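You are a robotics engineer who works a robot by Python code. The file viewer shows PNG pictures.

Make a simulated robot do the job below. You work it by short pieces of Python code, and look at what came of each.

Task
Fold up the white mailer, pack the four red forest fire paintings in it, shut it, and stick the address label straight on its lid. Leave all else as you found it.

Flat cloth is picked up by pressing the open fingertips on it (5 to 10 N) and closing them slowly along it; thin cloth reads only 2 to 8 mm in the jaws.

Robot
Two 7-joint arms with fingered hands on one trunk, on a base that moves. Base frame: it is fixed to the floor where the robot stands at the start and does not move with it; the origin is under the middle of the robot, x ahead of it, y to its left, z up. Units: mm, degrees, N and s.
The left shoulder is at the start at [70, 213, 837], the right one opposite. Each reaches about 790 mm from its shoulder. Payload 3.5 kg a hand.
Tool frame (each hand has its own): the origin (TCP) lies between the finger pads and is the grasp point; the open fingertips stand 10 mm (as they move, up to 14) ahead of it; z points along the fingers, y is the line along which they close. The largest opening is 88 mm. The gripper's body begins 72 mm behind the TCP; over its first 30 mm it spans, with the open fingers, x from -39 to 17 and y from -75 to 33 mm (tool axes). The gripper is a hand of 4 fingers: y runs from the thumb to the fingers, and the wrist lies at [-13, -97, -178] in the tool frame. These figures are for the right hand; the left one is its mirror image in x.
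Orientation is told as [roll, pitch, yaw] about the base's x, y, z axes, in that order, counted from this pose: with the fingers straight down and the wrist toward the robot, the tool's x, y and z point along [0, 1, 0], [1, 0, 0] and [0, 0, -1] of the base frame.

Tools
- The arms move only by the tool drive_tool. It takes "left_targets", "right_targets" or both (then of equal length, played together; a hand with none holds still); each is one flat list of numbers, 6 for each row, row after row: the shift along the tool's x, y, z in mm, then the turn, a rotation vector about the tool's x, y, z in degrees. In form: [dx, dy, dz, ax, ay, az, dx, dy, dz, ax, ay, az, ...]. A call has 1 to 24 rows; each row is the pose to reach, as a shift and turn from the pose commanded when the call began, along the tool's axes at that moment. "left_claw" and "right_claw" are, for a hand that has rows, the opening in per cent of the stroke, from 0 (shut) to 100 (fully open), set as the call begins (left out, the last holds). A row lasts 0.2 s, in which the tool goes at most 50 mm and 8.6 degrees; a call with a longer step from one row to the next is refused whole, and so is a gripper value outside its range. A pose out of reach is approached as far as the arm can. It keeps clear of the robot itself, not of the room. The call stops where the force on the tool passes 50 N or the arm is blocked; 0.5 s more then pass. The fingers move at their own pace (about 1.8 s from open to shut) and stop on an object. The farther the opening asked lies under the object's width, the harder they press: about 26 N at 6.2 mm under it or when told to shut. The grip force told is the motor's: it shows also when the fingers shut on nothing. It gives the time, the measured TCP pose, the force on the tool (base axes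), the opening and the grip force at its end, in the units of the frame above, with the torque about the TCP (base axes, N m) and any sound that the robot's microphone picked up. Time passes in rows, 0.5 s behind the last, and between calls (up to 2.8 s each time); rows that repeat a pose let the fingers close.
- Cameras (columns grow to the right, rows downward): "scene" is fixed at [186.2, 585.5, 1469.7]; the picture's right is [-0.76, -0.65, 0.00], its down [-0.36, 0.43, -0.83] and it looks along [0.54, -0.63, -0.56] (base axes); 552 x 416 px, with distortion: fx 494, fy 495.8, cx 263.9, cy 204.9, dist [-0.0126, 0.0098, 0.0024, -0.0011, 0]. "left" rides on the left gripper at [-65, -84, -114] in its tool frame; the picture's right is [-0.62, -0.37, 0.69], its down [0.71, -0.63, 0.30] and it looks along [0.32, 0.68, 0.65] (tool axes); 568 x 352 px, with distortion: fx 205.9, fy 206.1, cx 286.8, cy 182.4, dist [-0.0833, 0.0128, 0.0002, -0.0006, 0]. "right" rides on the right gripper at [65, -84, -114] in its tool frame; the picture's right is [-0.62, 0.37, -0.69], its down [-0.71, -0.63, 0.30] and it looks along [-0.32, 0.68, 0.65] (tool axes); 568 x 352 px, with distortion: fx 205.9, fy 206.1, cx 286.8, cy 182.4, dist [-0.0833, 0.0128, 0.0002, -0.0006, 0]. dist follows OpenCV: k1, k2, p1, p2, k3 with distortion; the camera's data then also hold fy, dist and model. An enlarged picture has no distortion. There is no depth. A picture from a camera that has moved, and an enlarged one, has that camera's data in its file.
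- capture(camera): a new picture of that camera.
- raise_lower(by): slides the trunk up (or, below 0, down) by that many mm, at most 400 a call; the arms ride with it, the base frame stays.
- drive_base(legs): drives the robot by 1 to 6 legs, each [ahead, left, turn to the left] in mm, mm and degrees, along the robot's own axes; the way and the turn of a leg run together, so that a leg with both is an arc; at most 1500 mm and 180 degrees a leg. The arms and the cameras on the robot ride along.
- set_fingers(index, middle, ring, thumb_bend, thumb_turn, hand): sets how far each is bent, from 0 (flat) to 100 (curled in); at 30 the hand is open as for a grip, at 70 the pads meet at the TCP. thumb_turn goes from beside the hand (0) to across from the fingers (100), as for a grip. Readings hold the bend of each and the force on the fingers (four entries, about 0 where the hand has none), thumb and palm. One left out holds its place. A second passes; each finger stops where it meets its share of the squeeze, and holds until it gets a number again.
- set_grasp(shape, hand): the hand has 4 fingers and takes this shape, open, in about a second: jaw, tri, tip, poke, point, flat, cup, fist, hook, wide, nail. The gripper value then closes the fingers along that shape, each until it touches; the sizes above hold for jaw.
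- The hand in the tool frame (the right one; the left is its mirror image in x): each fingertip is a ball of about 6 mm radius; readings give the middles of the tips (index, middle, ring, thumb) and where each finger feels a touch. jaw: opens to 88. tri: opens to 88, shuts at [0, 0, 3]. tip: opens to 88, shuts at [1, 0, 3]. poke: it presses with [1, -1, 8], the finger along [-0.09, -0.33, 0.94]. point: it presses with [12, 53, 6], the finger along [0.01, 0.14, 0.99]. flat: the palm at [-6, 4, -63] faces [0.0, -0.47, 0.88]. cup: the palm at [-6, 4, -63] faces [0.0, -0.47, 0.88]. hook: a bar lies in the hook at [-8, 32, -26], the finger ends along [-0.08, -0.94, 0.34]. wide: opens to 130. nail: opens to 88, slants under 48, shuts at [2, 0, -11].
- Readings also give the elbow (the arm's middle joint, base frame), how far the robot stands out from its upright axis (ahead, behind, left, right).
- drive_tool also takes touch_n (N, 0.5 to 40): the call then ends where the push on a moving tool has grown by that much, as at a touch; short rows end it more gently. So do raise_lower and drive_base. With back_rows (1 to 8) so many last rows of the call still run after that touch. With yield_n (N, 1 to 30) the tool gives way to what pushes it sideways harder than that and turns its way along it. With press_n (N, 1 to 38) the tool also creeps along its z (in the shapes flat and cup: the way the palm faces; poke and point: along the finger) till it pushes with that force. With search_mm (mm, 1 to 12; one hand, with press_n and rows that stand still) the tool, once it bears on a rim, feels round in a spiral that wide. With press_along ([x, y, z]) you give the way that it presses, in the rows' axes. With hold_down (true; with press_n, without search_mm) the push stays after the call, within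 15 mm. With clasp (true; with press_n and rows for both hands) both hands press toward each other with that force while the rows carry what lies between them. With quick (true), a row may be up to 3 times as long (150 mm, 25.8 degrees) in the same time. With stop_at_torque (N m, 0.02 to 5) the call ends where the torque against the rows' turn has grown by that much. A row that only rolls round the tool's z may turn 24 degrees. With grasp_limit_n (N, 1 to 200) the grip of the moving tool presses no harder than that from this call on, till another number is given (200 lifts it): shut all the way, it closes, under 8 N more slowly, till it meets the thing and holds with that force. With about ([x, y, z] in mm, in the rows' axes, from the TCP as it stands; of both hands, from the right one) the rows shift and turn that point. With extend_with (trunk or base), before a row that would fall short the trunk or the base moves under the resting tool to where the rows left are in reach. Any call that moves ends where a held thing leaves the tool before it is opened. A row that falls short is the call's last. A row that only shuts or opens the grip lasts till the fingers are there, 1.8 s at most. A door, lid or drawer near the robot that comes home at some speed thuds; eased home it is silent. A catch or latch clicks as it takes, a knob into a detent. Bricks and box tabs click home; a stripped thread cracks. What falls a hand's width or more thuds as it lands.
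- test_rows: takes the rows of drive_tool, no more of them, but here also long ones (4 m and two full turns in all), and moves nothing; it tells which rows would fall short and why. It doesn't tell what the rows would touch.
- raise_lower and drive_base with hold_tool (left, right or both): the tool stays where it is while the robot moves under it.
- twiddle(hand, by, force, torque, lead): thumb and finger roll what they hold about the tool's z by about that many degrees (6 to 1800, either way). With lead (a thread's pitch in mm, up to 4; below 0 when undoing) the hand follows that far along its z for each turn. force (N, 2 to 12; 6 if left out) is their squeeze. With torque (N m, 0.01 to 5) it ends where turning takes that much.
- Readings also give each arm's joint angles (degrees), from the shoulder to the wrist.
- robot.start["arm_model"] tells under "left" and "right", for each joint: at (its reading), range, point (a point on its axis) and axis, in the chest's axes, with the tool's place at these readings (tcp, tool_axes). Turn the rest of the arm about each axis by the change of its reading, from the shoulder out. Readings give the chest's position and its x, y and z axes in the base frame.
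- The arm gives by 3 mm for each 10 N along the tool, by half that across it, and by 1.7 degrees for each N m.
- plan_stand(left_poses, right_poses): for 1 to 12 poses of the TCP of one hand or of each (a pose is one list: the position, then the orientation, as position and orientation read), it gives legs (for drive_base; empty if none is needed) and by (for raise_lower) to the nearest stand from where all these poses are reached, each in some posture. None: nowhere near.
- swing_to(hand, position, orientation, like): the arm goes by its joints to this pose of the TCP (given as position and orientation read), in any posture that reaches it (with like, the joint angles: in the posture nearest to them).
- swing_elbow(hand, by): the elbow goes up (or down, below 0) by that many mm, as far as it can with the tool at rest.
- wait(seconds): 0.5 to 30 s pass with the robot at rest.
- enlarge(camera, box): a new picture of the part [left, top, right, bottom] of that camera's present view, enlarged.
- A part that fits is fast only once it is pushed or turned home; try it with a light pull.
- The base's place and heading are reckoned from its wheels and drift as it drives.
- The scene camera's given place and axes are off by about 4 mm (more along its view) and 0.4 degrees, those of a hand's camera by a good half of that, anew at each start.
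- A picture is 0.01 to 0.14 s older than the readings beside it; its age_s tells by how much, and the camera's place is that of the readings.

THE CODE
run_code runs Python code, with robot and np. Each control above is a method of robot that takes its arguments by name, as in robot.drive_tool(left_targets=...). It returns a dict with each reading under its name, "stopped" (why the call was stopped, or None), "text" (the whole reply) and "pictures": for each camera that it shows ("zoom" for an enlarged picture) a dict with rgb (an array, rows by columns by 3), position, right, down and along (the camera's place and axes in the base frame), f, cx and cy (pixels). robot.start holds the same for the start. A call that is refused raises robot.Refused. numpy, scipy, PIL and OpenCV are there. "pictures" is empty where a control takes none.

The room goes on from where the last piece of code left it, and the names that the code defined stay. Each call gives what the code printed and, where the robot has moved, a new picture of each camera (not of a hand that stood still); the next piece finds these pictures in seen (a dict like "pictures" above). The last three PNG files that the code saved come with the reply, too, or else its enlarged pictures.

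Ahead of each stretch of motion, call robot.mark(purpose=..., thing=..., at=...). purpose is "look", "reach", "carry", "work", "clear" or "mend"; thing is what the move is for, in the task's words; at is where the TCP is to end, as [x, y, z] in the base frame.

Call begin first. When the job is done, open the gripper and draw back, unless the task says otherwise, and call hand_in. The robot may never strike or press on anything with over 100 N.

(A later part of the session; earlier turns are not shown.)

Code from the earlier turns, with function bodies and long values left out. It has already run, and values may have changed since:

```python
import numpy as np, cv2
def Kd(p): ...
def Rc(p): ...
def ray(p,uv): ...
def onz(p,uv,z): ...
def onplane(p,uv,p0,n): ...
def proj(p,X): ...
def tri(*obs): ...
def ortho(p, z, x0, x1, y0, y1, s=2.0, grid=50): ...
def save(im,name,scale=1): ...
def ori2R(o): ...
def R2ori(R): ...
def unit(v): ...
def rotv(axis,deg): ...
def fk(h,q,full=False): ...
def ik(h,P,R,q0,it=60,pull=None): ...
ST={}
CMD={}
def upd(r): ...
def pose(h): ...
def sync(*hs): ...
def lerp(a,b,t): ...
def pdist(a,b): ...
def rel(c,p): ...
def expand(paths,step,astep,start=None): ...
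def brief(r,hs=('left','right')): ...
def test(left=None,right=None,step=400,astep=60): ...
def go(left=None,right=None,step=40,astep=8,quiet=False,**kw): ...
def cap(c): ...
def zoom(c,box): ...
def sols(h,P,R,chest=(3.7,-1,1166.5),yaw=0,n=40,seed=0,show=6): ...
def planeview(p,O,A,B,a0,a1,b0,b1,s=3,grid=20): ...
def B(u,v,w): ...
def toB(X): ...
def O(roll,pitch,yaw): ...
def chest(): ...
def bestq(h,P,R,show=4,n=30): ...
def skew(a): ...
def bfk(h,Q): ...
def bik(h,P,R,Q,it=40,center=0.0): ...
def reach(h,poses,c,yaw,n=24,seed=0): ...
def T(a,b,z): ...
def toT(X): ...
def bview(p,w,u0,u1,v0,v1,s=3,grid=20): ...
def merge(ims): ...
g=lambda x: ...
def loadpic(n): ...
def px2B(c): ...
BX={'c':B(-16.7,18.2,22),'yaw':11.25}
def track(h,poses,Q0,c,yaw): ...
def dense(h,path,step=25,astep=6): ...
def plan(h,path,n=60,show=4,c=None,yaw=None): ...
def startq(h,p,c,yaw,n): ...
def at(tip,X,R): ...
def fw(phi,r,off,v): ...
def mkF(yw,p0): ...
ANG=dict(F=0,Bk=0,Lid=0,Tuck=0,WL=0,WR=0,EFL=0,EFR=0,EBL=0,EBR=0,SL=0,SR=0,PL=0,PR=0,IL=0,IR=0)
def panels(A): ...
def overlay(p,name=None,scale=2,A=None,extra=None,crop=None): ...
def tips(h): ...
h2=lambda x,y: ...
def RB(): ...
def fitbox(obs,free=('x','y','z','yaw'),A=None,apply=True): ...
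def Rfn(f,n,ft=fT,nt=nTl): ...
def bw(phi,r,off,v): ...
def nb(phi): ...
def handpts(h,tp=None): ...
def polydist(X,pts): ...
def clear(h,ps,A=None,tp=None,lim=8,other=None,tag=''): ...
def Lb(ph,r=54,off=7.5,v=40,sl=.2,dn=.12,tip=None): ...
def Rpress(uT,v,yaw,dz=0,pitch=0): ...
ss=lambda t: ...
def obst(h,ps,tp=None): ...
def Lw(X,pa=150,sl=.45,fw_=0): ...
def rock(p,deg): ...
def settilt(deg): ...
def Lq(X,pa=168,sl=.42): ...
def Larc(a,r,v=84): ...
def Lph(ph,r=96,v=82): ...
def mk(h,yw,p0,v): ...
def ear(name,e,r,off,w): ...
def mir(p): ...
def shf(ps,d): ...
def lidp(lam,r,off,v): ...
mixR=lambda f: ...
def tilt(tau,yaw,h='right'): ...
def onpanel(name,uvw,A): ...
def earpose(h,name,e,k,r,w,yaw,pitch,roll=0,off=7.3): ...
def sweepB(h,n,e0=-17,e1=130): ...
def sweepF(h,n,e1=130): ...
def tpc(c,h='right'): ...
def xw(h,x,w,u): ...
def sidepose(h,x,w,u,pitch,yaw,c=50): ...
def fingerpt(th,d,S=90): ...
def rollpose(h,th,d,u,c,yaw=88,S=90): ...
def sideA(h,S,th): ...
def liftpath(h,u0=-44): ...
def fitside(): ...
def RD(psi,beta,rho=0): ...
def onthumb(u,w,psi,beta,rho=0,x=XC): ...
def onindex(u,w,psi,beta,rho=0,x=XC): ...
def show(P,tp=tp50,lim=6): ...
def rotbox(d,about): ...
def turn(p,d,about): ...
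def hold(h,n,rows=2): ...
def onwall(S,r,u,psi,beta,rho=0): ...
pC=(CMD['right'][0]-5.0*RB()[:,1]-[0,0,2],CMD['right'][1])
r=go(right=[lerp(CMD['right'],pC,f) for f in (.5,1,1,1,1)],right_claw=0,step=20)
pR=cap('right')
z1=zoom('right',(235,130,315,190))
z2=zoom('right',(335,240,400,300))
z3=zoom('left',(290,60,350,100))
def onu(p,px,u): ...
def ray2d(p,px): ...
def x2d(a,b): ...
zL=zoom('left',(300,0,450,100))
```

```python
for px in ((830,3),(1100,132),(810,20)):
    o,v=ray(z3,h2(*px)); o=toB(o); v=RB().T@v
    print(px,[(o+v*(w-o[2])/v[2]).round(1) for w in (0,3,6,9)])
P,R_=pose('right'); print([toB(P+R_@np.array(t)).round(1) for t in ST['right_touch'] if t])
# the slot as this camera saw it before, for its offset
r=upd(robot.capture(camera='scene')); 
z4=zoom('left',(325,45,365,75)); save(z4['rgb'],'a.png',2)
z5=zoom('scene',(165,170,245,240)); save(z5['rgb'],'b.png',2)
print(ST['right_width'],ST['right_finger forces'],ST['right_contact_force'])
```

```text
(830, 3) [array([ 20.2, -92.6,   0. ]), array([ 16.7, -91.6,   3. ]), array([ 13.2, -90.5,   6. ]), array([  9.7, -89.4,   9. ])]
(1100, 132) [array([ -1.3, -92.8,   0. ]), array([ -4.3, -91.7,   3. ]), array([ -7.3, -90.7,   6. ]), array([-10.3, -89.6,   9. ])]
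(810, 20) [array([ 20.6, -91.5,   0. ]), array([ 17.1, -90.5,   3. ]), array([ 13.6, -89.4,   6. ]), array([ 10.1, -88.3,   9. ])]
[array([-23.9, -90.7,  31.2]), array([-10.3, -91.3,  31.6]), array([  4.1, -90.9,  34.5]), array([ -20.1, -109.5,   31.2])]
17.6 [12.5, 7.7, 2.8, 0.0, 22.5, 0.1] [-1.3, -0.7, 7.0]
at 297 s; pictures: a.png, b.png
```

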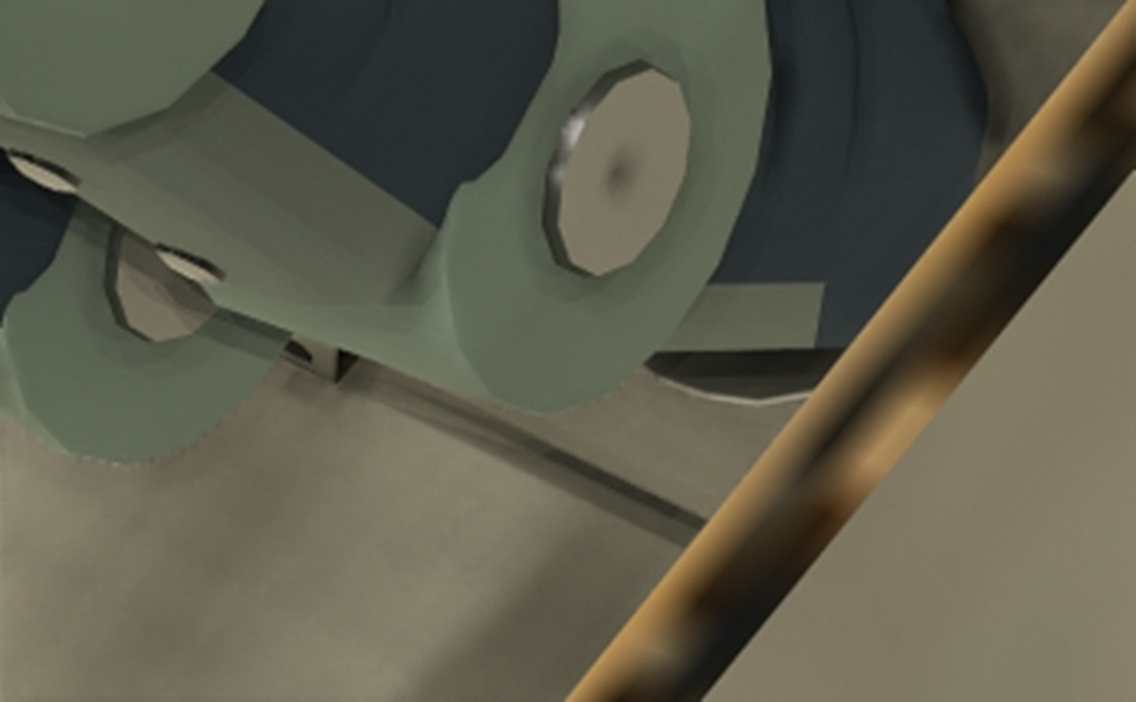

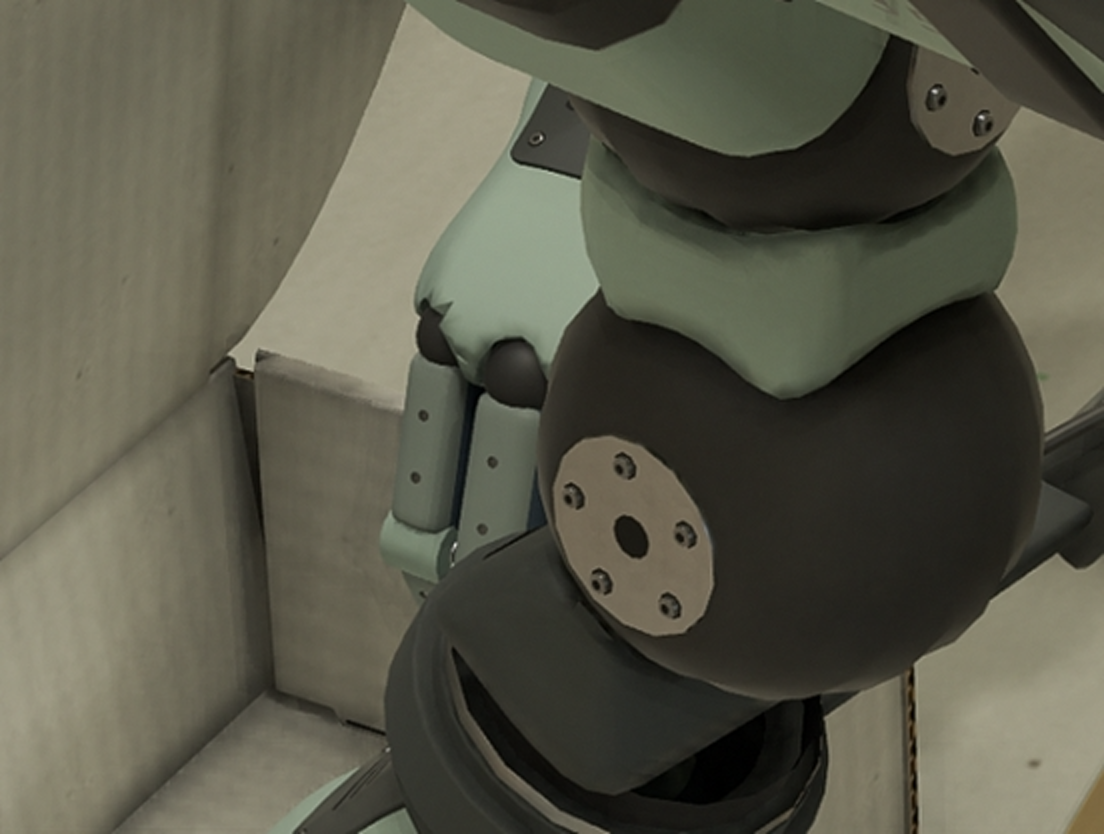

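```python
r=upd(robot.wait(seconds=1.5)); brief(r,('right',)); print(r['text'][-400:])
P,R_=pose('right'); print([toB(P+R_@np.array(t)).round(1) for t in ST['right_touch'] if t])
zL=zoom('left',(300,0,450,100)); save(zL['rgb'],'a.png',2)
```

```text
t 298.7 stopped: None
  right [816.4, 2.8, 833.0] [-0.2, -5.6, 103.5] F [2.5, -6.0, 4.7] T [-0.07, 0.0, 0.07] w 11.6 ff [7.1, 7.6, 1.9, 0.0, 22.8, 0.0] q [80.5, 51.6, 71.7, 100.3, 30.5, -14.1, -123.7]
  > left_mean force: [2.8, 3.06, 21.36]
  > left_touch: [[-6.0, -0.3, 5.5], [7.1, -0.3, 3.6], [23.4, -2.0, -1.6], [-0.3, -5.4, 1.1]]
  > right_mean force: [0.95, -5.63, 5.67]
  > right_touch: [[3.4, 3.6, 1.5], [-7.8, 5.5, -1.1], [-22.5, 4.5, -1.0], [0.8, -4.7, 1.1]]
 [-22.5, 4.5, -1.0], [0.8, -4.7, 1.1]]
right_joint angles: [80.5, 51.6, 71.7, 100.3, 30.5, -14.1, -123.7]
right_elbow: [763.6, -331.0, 1154.2]
trunk travel left (down, up): [-764.0, 76.0]
robot x, y, heading: [356.6, -28.5, 21.2]
stands out: [493.0, 265.0, 270.0, 502.0]
chest position: [359.5, -31.9, 1198.5]
chest axes: [[0.9325, 0.3612, -0.0008], [-0.3612, 0.9325, 0.0018], [0.0014, -0.0014, 1.0]]
[array([ -23.9, -101. ,   29. ]), array([-12.7, -99.4,  31.9]), array([   2. , -100.3,   31.7]), array([ -21.3, -109.3,   28.6])]
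at 299 s; pictures: scene, right, a.png
```

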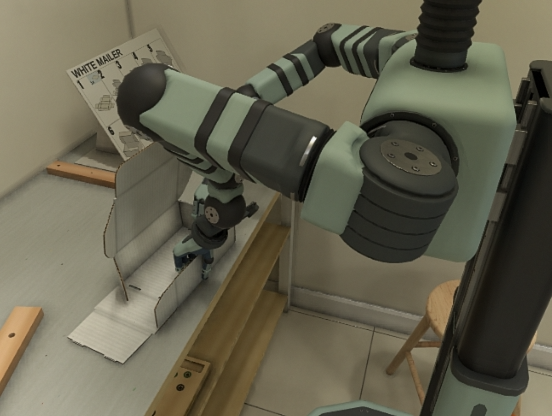

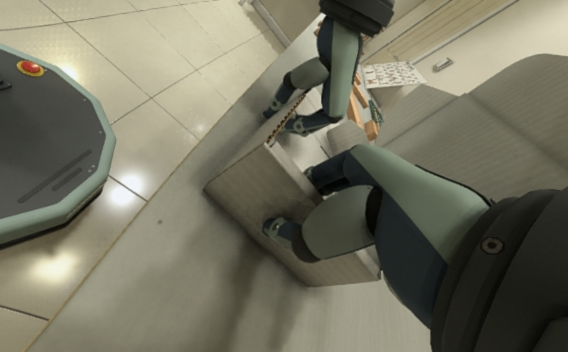

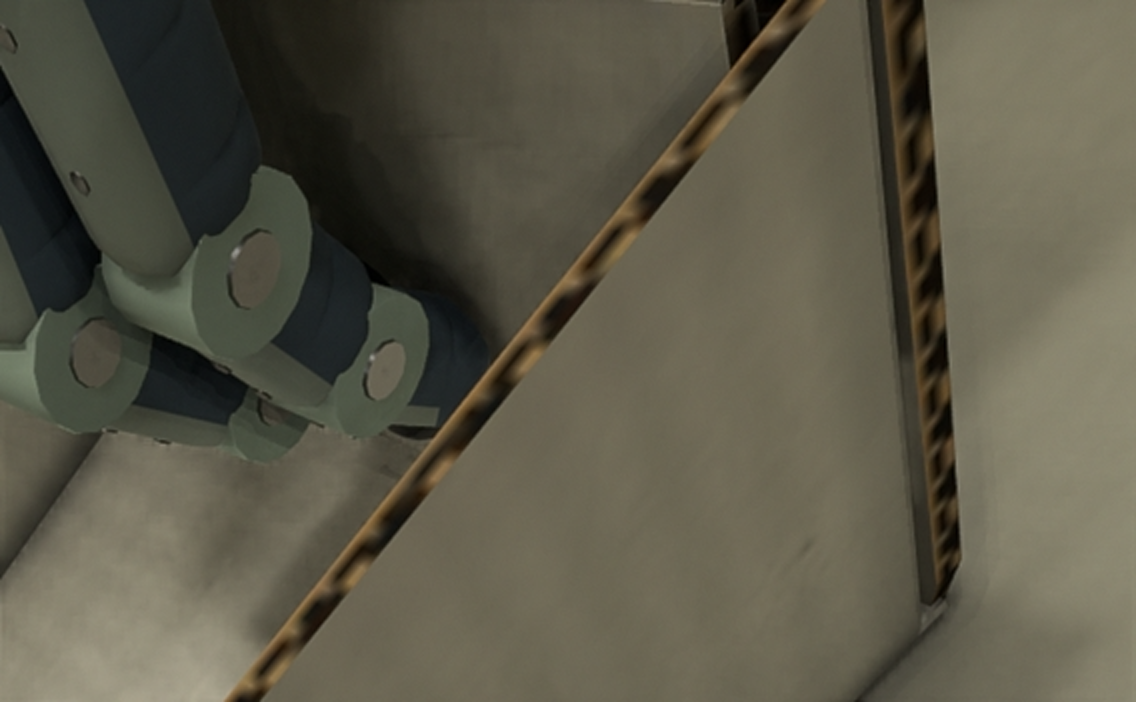

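```python
print([k for k in r.keys()])
z4=zoom('left',(325,40,365,70)); overlay(z4,'a.png'); save(z4['rgb'],'b.png',2)
z5=zoom('scene',(180,210,215,240)); save(z5['rgb'],'c.png',2)
```

```text
['stopped', 'text', 'clock', 'left_position', 'left_orientation', 'left_contact_force', 'left_mean force', 'left_still pressing with', 'left_torque', 'left_width', 'left_gripper_force', 'left_shape', 'left_bend', 'left_finger forces', 'left_fingertips', 'left_touch', 'left_joint angles', 'left_elbow', 'right_position', 'right_orientation', 'right_contact_force', 'right_mean force', 'right_torque', 'right_width', 'right_gripper_force', 'right_shape', 'right_bend', 'right_finger forces', 'right_fingertips', 'right_touch', 'right_joint angles', 'right_elbow', 'trunk travel left (down, up)', 'robot x, y, heading', 'stands out', 'chest position', 'chest axes', 'pictures']
at 299 s; pictures: a.png, b.png, c.png
```

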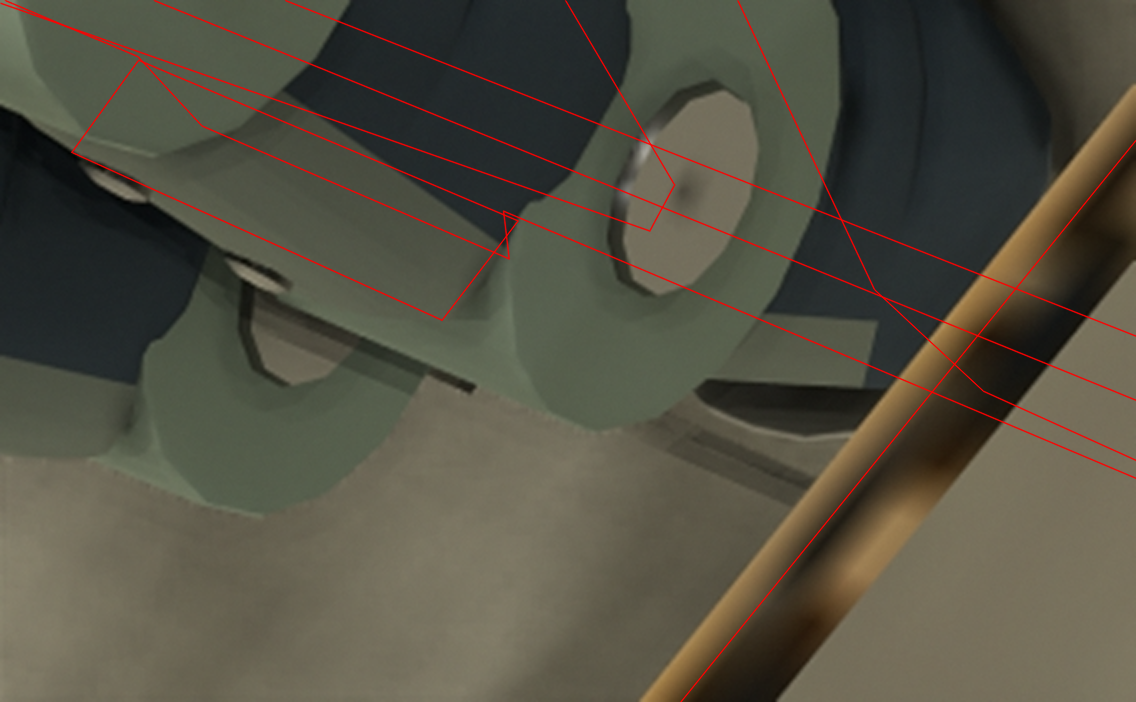

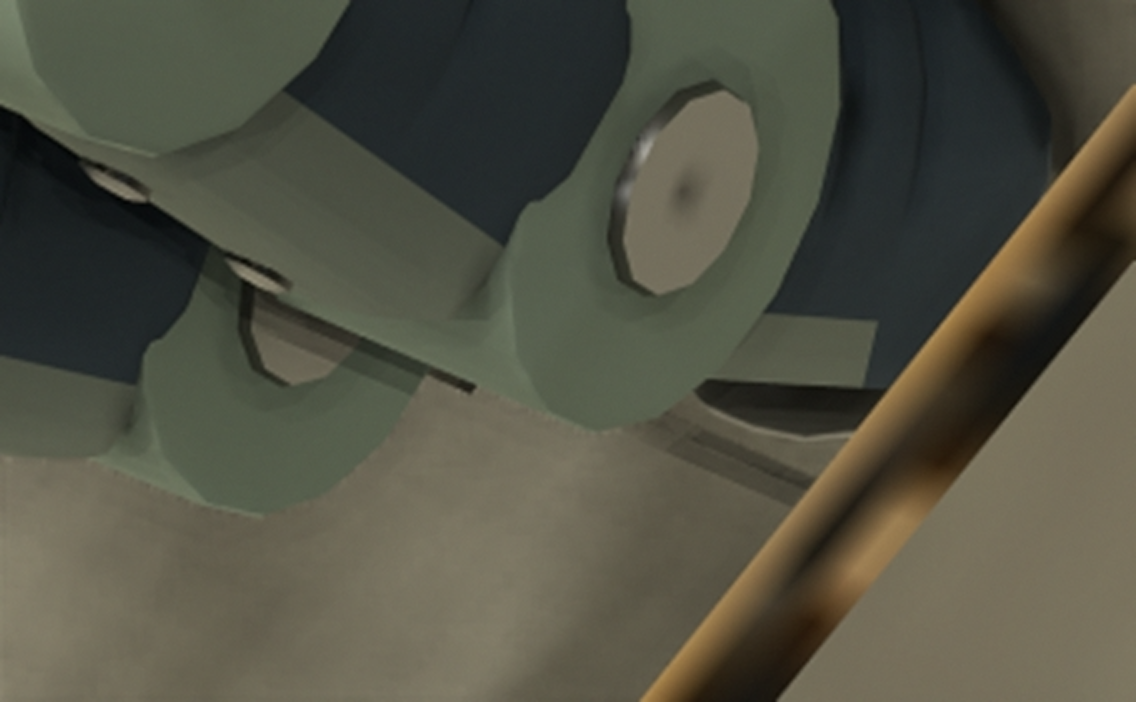

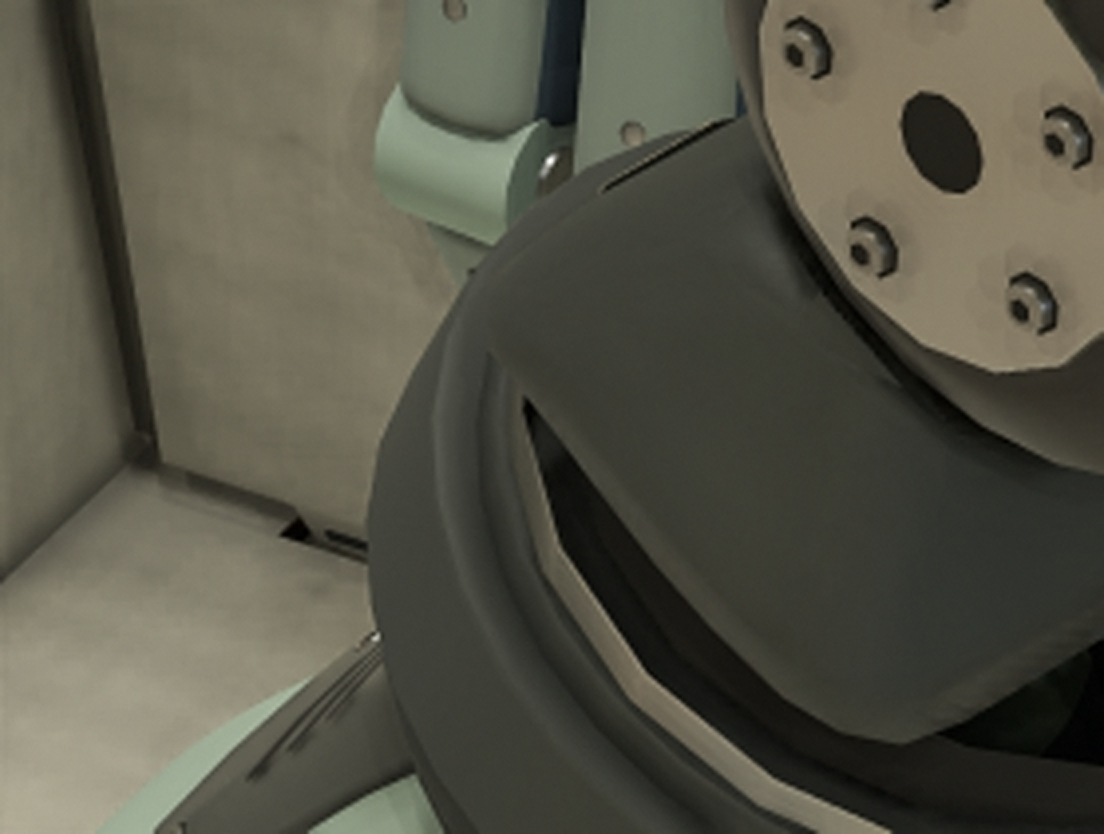

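```python
def sounds(r): return [l for l in r['text'].split('\n') if 'sound' in l.lower() or 'heard' in l.lower() or 'click' in l.lower() or 'thud' in l.lower()]
p=CMD['right']; p2=(p[0]-1.5*RB()[:,1],O(0,1,90))
r=go(right=[p2,p2,p2],astep=4); print(sounds(r))
z5=zoom('scene',(180,210,215,240)); save(z5['rgb'],'c.png',2)
```

```text
t 299.9 stopped: None
  right [816.4, 2.9, 833.0] [-0.2, 1.2, 103.6] F [-0.5, -2.6, 3.9] T [0.01, 0.01, 0.09] w 11.1 ff [7.8, 8.5, 2.2, 0.0, 20.9, 0.0] q [83.9, 48.0, 70.4, 100.9, 36.1, -10.0, -120.3]
  > left_mean force: [2.48, 2.38, 22.01]
  > left_touch: [[-5.6, 0.0, 5.3], [6.8, -0.7, 2.6], [23.0, -1.6, -0.9], [0.6, -5.4, 1.3]]
  > right_mean force: [-0.49, -2.69, 4.16]
  > right_touch: [[5.3, 4.1, 2.0], [-8.3, 4.4, -0.9], [-23.2, 4.5, -0.9], [1.0, -5.1, 0.3]]
  > right joints allow a turn about the tool's z of: [80.0, -120.0]
[]
at 300 s; pictures: scene, right, c.png
```

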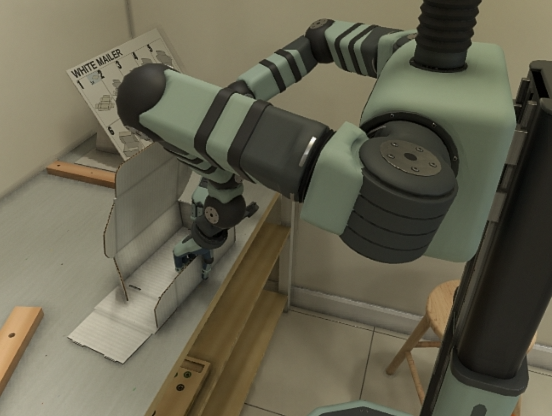

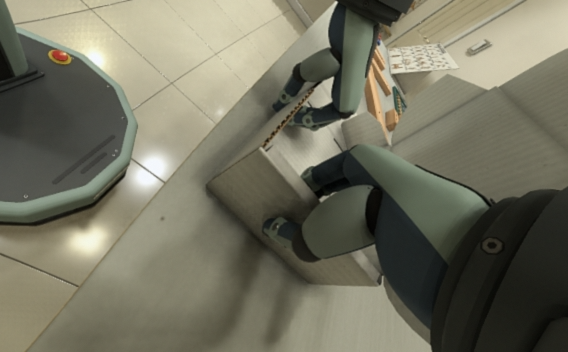

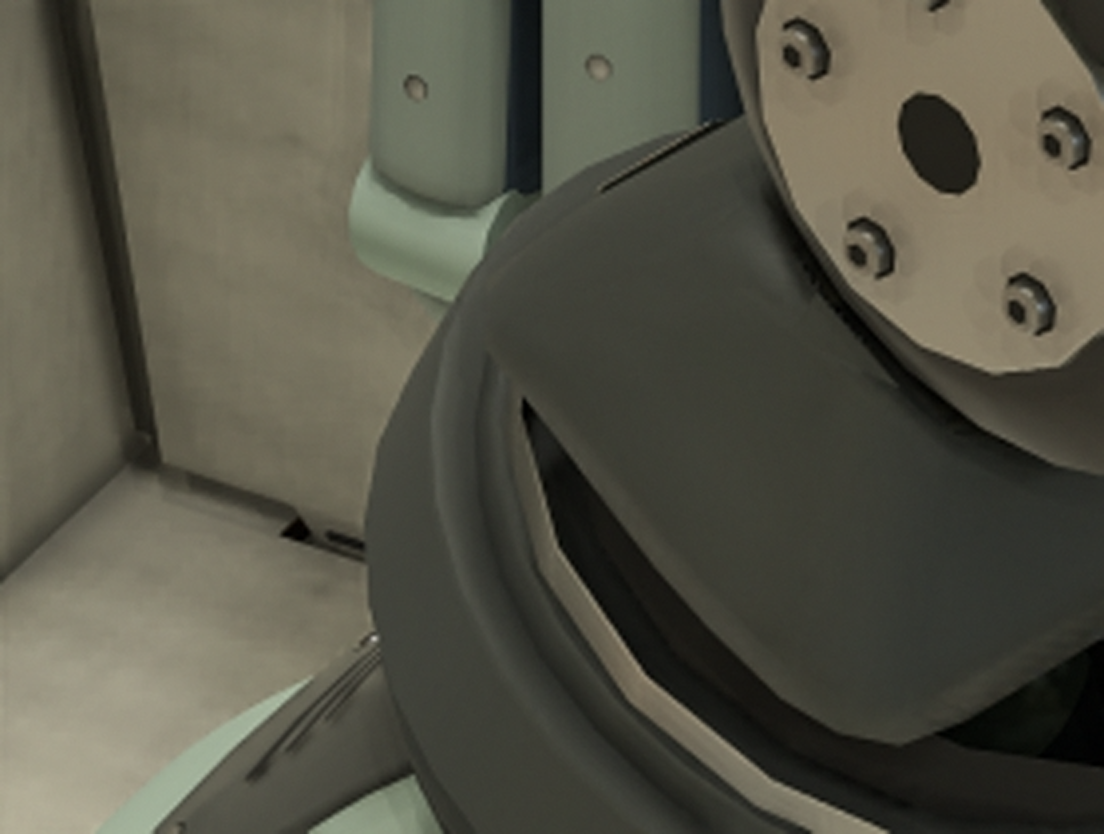

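```python
robot.mark(purpose='clear',thing='white mailer',at=[float(x) for x in CMD['right'][0]])
p=CMD['right']; p3=(p[0]+1.0*RB()[:,1]+[0,0,2],p[1])
r=go(right=[p3,p3],right_claw=30); print(sounds(r))
z5=zoom('scene',(180,210,215,240)); save(z5['rgb'],'c.png',2)
zL=zoom('left',(300,0,450,100)); save(zL['rgb'],'a.png',2)
```

```text
t 301.4 stopped: None
  right [819.0, 4.4, 834.4] [-0.3, 1.2, 103.5] F [0.1, -0.7, 0.2] T [0.0, 0.0, 0.0] w 27.9 ff [0.0, 0.0, 0.1, 0.1, 0.0, 0.0] q [83.9, 47.9, 70.4, 100.6, 36.0, -10.0, -120.2]
  > left_touch: [[-6.1, 0.7, 6.1], [7.2, -0.8, 3.2], [22.8, -2.1, -1.7], [-0.5, -5.1, 1.1]]
  > right joints allow a turn about the tool's z of: [80.0, -120.0]
[]
at 301 s; pictures: scene, right, c.png, a.png
```

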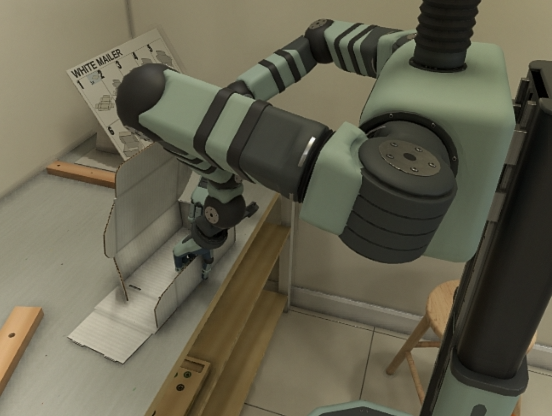

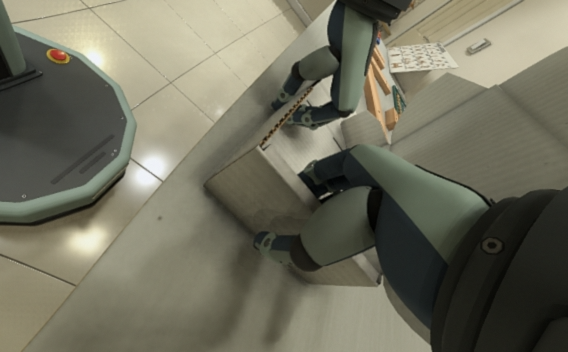

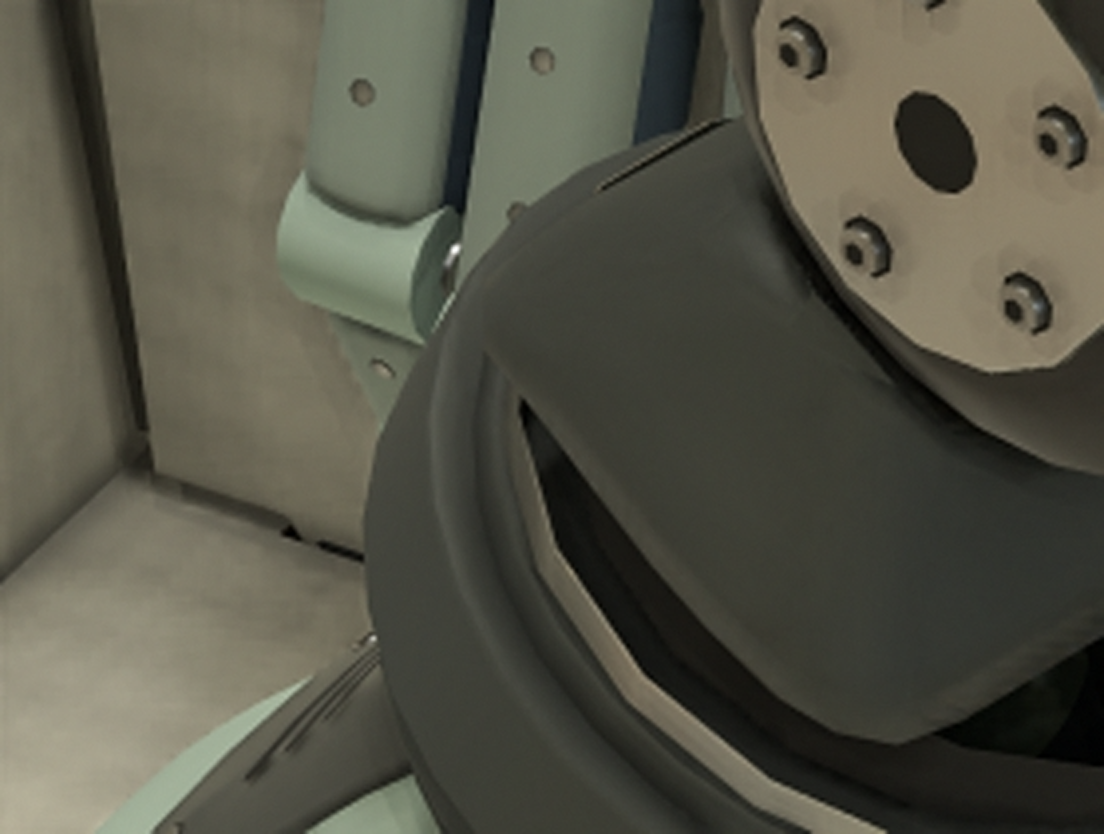

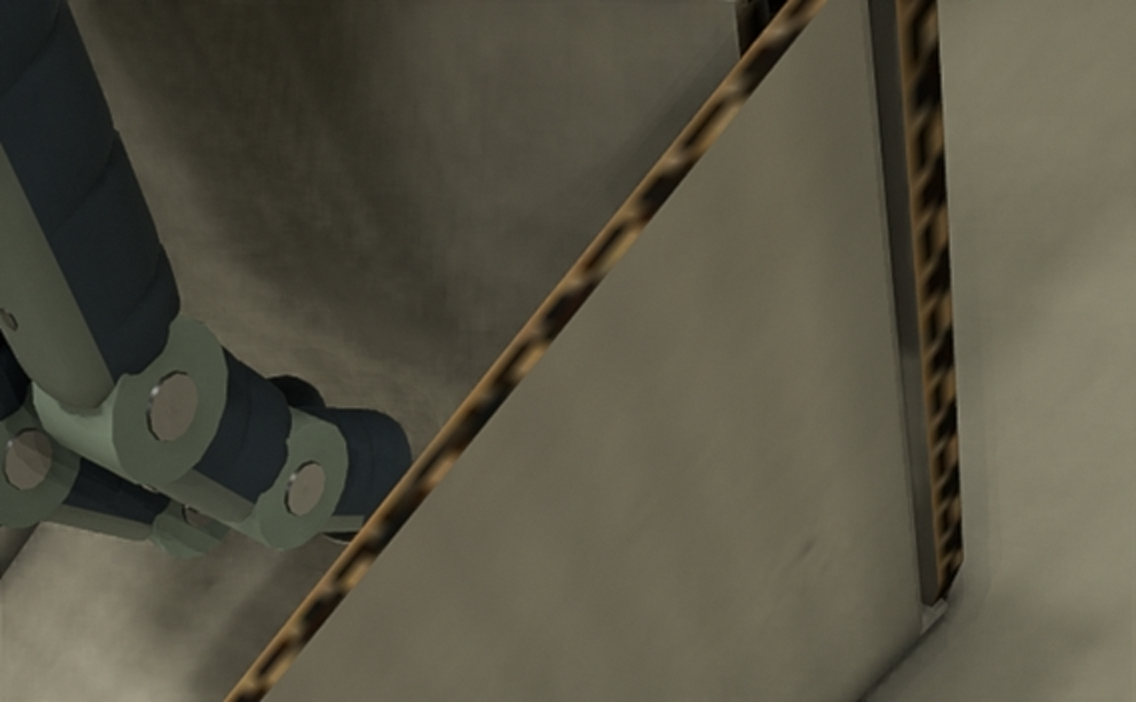

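```python
_go=go
def go(left=None,right=None,**kw):
    r=_go(left=left,right=right,**kw)
    for h,p in(('left',left),('right',right)):
        if p and not r['stopped'] and np.linalg.norm(ST[h+'_contact_force'])<1.5 and max(ST[h+'_finger forces'])<1 and 2.0<pdist(CMD[h],pose(h))[0]<12:
            print('  resync',h); sync(h)
    s=sounds(r)
    if s: print(s)
    return r
ANG.update(SR=88,PR=85,IR=97,EFR=90,EBR=90,Bk=86,Lid=16,F=87,EBL=50)
overlay(cap('right'),'b.png')
sync('left'); CMD['left']=(CMD['left'][0]-[0,0,6.5],CMD['left'][1])
pl,pr=CMD['left'],CMD['right']
Lw=[(B(-70,17,16),O(0,6,0)),(B(-70,17,17),O(0,6,0)),(B(-70,17,18),O(0,6,0)),(B(-72,20,88),O(0,0,-5)),(B(-45,110,125),O(0,-15,-35))]
Rw=[(pr[0]+[0,0,12],pr[1]),(pr[0]+[0,0,34],pr[1]),(pr[0]+[0,0,58],pr[1]),(B(-35,-100,96),O(0,0,65)),(B(-74,-24,92),O(0,2,6))]
for a,b in zip(Lw,Rw):
    clear('left',a,tp=tpc(40,'left'),lim=6,other=(b,tpc(40)),tag='L'); clear('right',b,tp=tpc(40),lim=6,tag='   R')
Rpin=(B(-69,-22,13),O(0,7,0))
t=test(left=Lw+[Lw[-1]],right=Rw+[Rpin])
```

```text
L {'F:thumb1': 2, 'floor:middle2': 4, 'floor:index2': 5}
   R {}
L {'F:thumb1': 3, 'floor:middle2': 5, 'floor:index2': 6}
   R {}
L {'F:thumb1': 3}
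   R {}
L {}
   R {}
L {}
   R {}
every row is in reach
left fingertips at the last pose, as now bent (base frame): [[742.0, 200.0, 923.0], [748.0, 211.0, 923.0], [754.0, 226.0, 926.0], [736.0, 208.0, 921.0]]
right fingertips at the last pose, as now bent (base frame): [[767.0, 83.0, 810.0], [771.0, 69.0, 810.0], [775.0, 56.0, 813.0], [731.0, 69.0, 816.0]]
at 301 s; pictures: scene, b.png
```

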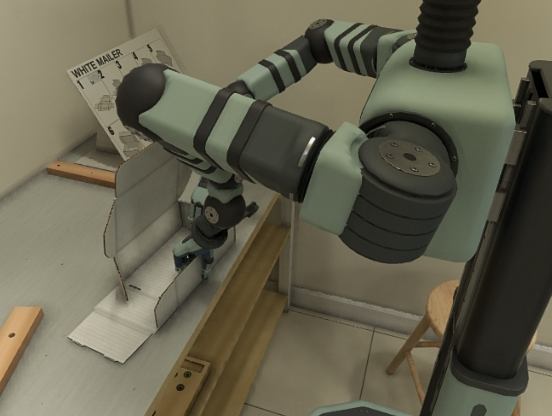

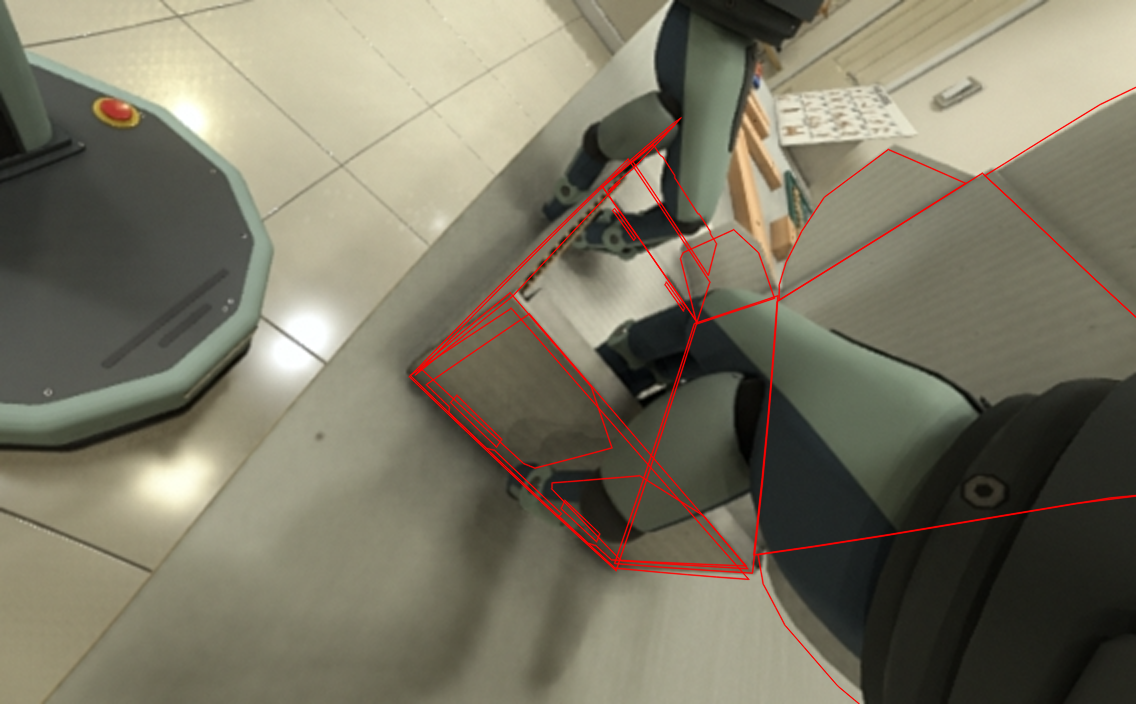

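```python
BXa=dict(BX)
cN=T(768,-200,BX['c'][2]); yawN=21.6+16
BX.update(c=cN,yaw=yawN); Lwait=(B(-10,135,146),O(0,-25,-45)); RpinN=(B(-69,-22,13),O(0,7,0)); BX.update(BXa)
print(toB(Lwait[0]),R2ori(RB().T@Lwait[1]))
Lw[-1]=Lwait
t=test(left=Lw+[Lw[-1]]*2,right=Rw+[Rpin,RpinN])
if 'every row' in t['text']:
    robot.mark(purpose='reach',thing='white mailer',at=[float(x) for x in Rpin[0]])
    r=go(left=Lw,right=Rw,left_claw=40,right_claw=45,step=[20,25,25,24,26],astep=8)
    pL=cap('left'); pR=cap('right'); overlay(pL,'a.png'); overlay(pR,'b.png')
```

```text
[-91.09180506 112.34625421 146.        ] [  0.         -25.         -20.79938254]
every row is in reach
left fingertips at the last pose, as now bent (base frame): [[699.0, 192.0, 945.0], [702.0, 204.0, 946.0], [703.0, 220.0, 949.0], [692.0, 198.0, 942.0]]
right fingertips at the last pose, as now bent (base frame): [[758.0, 53.0, 810.0], [768.0, 43.0, 810.0], [776.0, 32.0, 813.0], [732.0, 26.0, 816.0]]
  off left 3.5 1.6
t 305.8 stopped: None
  left [699.5, 198.8, 946.3] [-0.1, -23.5, -7.8] F [-0.4, -0.1, -0.1] T [0.0, 0.0, 0.01] w 35.9 ff [0.0, 0.0, 0.0, 0.0, 0.0, 0.0] q [99.8, 46.1, 28.5, 143.5, -43.3, 55.4, -110.9]
  right [746.0, 71.2, 894.5] [-0.3, 2.1, 19.5] F [0.7, 0.1, -0.7] T [0.02, 0.01, -0.02] w 39.8 ff [0.1, 0.0, 0.0, 0.1, 0.0, 0.1] q [98.8, 7.7, 65.2, 124.4, 83.5, 36.6, 31.9]
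  > left joints allow a turn about the tool's z of: [160.0, 0.0]
  > right joints allow a turn about the tool's z of: [100.0, -200.0]
  resync left
  resync right
at 306 s; pictures: scene, right, left, a.png, b.png
```

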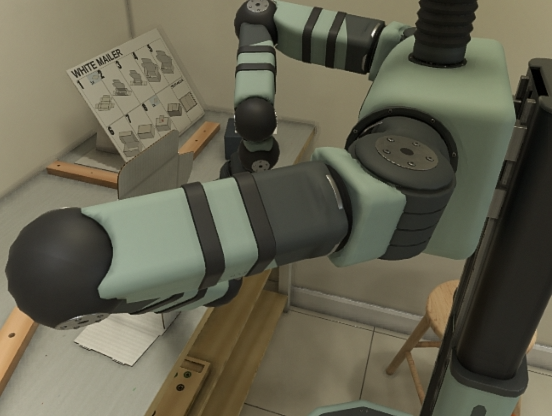

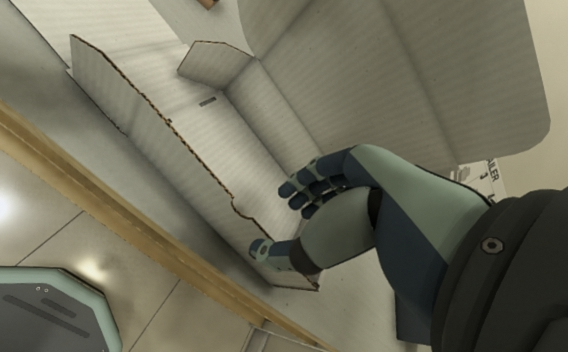

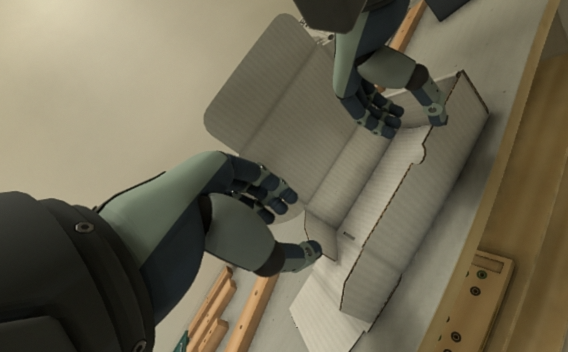

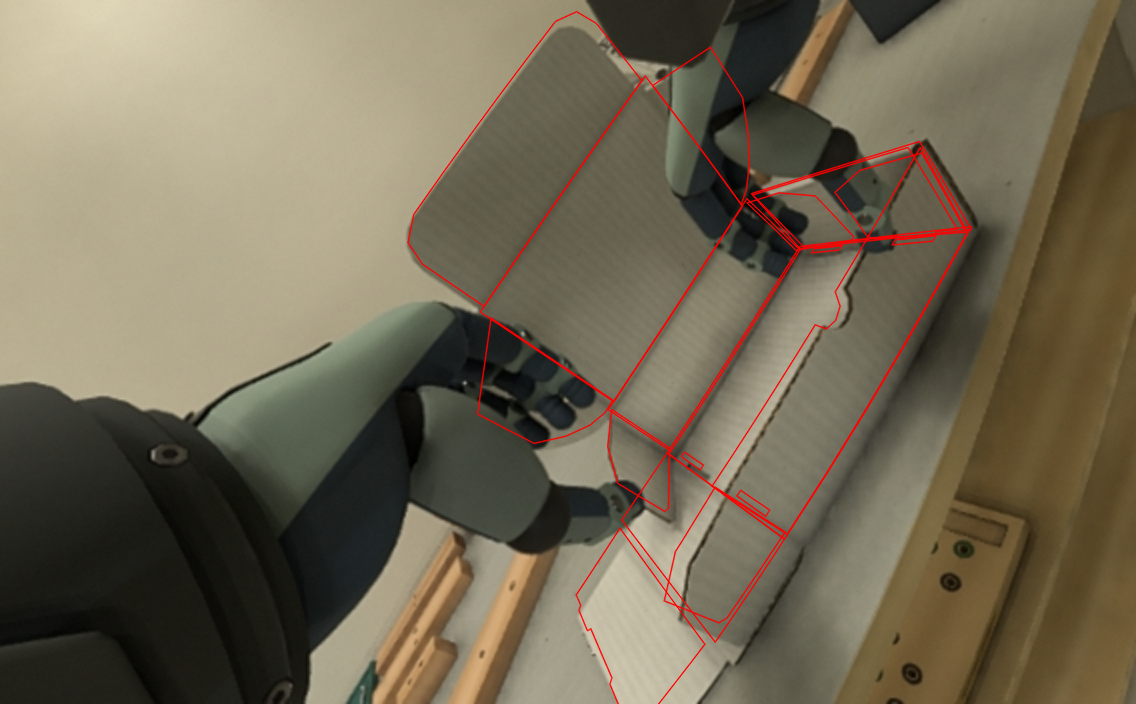

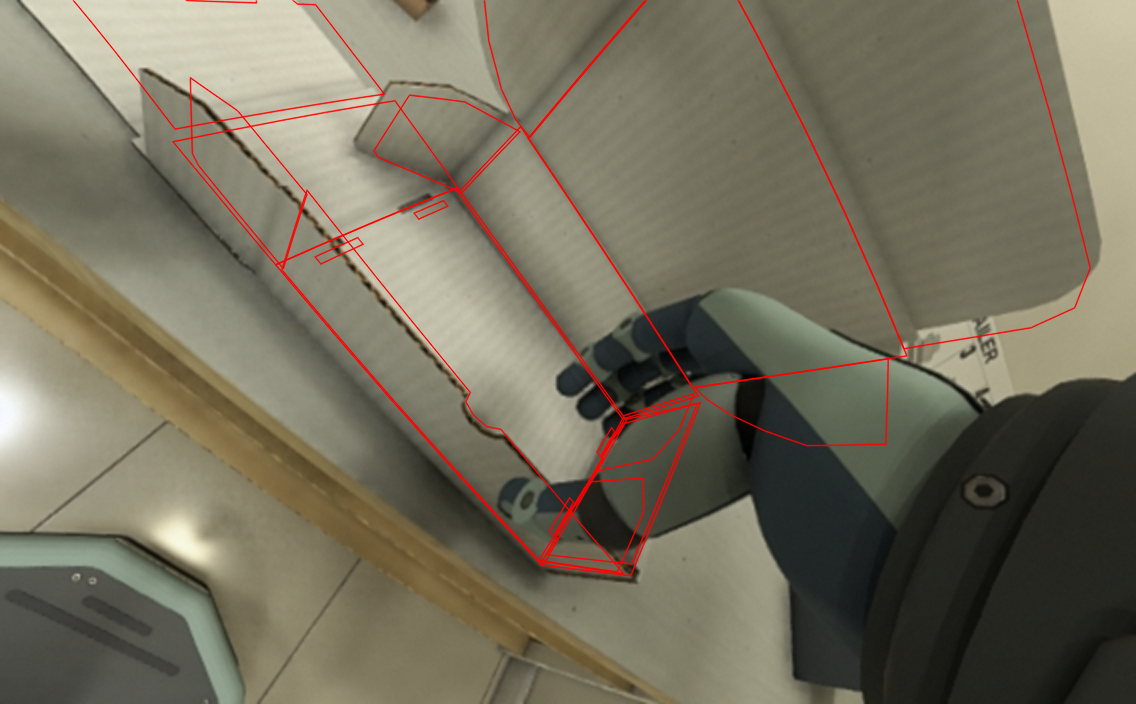

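```python
obs=[(pR,'floor',(48.5,101,0),h2(430,197)),(pR,'floor',(21.5,101,0),h2(401,210)),(pR,'F',(-135,10,-1.3),h2(468,397)),(pR,'F',(-135,-10,-1.3),h2(503,437)),(pR,'SL',(-67.5,176.3,0),h2(133,142)),(pR,'floor',(-68,-108,-2),h2(540,571)),(pR,'Bk',(135.5,104.5),h2(516,122)),(pR,'EBL',(118,166),h2(391,84)),(pR,'EBL',(73,166),h2(356,143)),(pR,'EFL',(-118,166),h2(143,70)),
(pL,'floor',(-68,-108,-2),h2(979,226)),(pL,'SR',(-67.5,-176.3,-2.7),h2(927,140)),(pL,'SL',(-67.5,176.3,-1),h2(738,664)),(pL,'EFL',(-118,166),h2(682,619)),(pL,'Bk',(135.5,104.5),h2(611,412)),(pL,'Lid',(265,96.8),h2(486,312)),(pL,'EBL',(73,166),h2(672,519)),(pL,'F',(-135,10,-1.3),h2(828,331))]
fitbox(obs,free=('x','y','yaw','F','Bk','Lid','EBL','EFL'))
print(toT(BX['c']),toB(pose('right')[0]))
Rpin=(B(-69.5,-22,13),O(0,7,0))
r=go(right=[(B(-72,-22,70),O(0,5,0)),Rpin],step=18,right_claw=30,quiet=True); print(r['stopped'],ST['right_contact_force'],toB(pose('right')[0]))
r=go(right=[Rpin],right_claw=0)
print(ST['right_touch'])
```

```text
{'x': 805.0, 'y': 109.7, 'yaw': 15.5, 'F': 90.6, 'Bk': 82.4, 'Lid': 23.5, 'EBL': 50.1, 'EFL': -4.2} res [3.6 4.3 1.7 2.7 3.4 1.4 3.9 2.6 2.3 4.  0.5 2.4 3.7 1.4 4.3 5.1 3.5 4.3]
[ 788.88396116 -194.31135794  802.79999   ] [-67.16711507 -21.37690022  91.70001   ]
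None [-0.4, 0.1, 0.0] [-69.21649504 -22.78048198  13.30001   ]
t 309.4 stopped: None
  right [743.3, 69.9, 815.3] [0.1, 6.6, 15.7] F [-0.1, 0.2, -1.3] T [0.02, -0.02, 0.03] w 0.1 ff [10.7, 3.5, 3.4, 0.0, 17.3, 0.1] q [95.7, 2.3, 50.4, 114.1, 65.0, 37.6, 27.7]
  > left_mean force: [0.13, -0.06, 0.02]
  > right_mean force: [0.38, -0.06, 0.12]
  > right_touch: [[4.3, -1.2, 3.2], [-8.7, -1.4, 3.6], [-23.5, -2.8, 0.7], [0.1, -4.0, 2.0]]
  > right joints allow a turn about the tool's z of: [50.0, -200.0]
[[4.3, -1.2, 3.2], [-8.7, -1.4, 3.6], [-23.5, -2.8, 0.7], [0.1, -4.0, 2.0]]
at 309 s; pictures: scene, right
```

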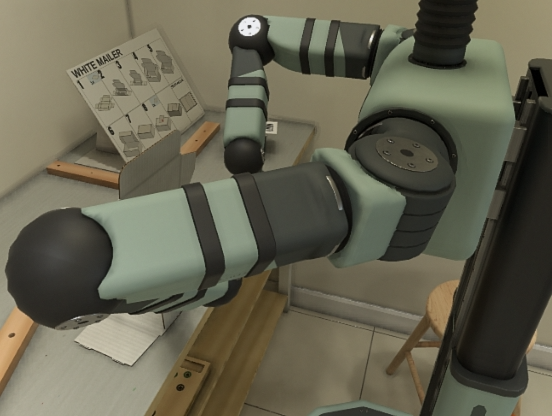

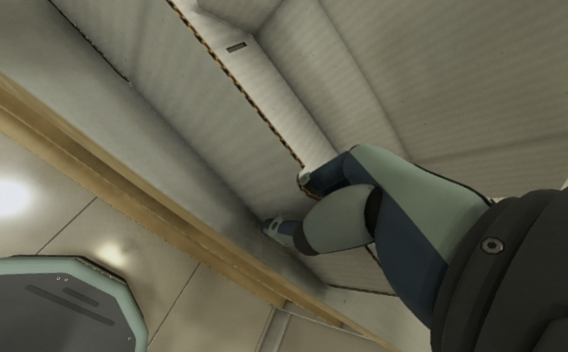

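```python
BXb=dict(BX); BX.update(c=cN,yaw=yawN); RpinN=(B(-69.5,-22,13),O(0,7,0))
robot.mark(purpose='carry',thing='white mailer',at=[float(x) for x in RpinN[0]])
r=go(right=[RpinN],step=8,astep=3.5,quiet=True); print(r['stopped'],ST['right_contact_force'])
r=hold('right',22,rows=7); brief(r,('right',))
pL=cap('left'); pR=cap('right'); overlay(pL,'a.png'); overlay(pR,'b.png')
```

```text
None [0.7, -0.7, 0.6]
t 313.4 stopped: None
  right [746.7, 37.5, 812.7] [-0.2, 6.1, 37.4] F [-0.7, -4.5, 21.4] T [-0.01, 0.03, 0.01] w 0.1 ff [18.8, 6.2, 1.5, 0.0, 28.7, 0.0] q [99.3, 15.6, 41.4, 121.2, 37.7, 43.9, -13.9]
  > left_mean force: [0.23, -0.05, 0.43]
  > right_mean force: [-0.41, -3.65, 18.07]
  > right_touch: [[6.5, -1.1, 3.7], [-6.7, -4.8, 2.2], [-21.3, -7.4, -0.5], [0.3, -4.9, 2.1]]
  > right joints allow a turn about the tool's z of: [70.0, -180.0]
at 313 s; pictures: scene, right, a.png, b.png
```

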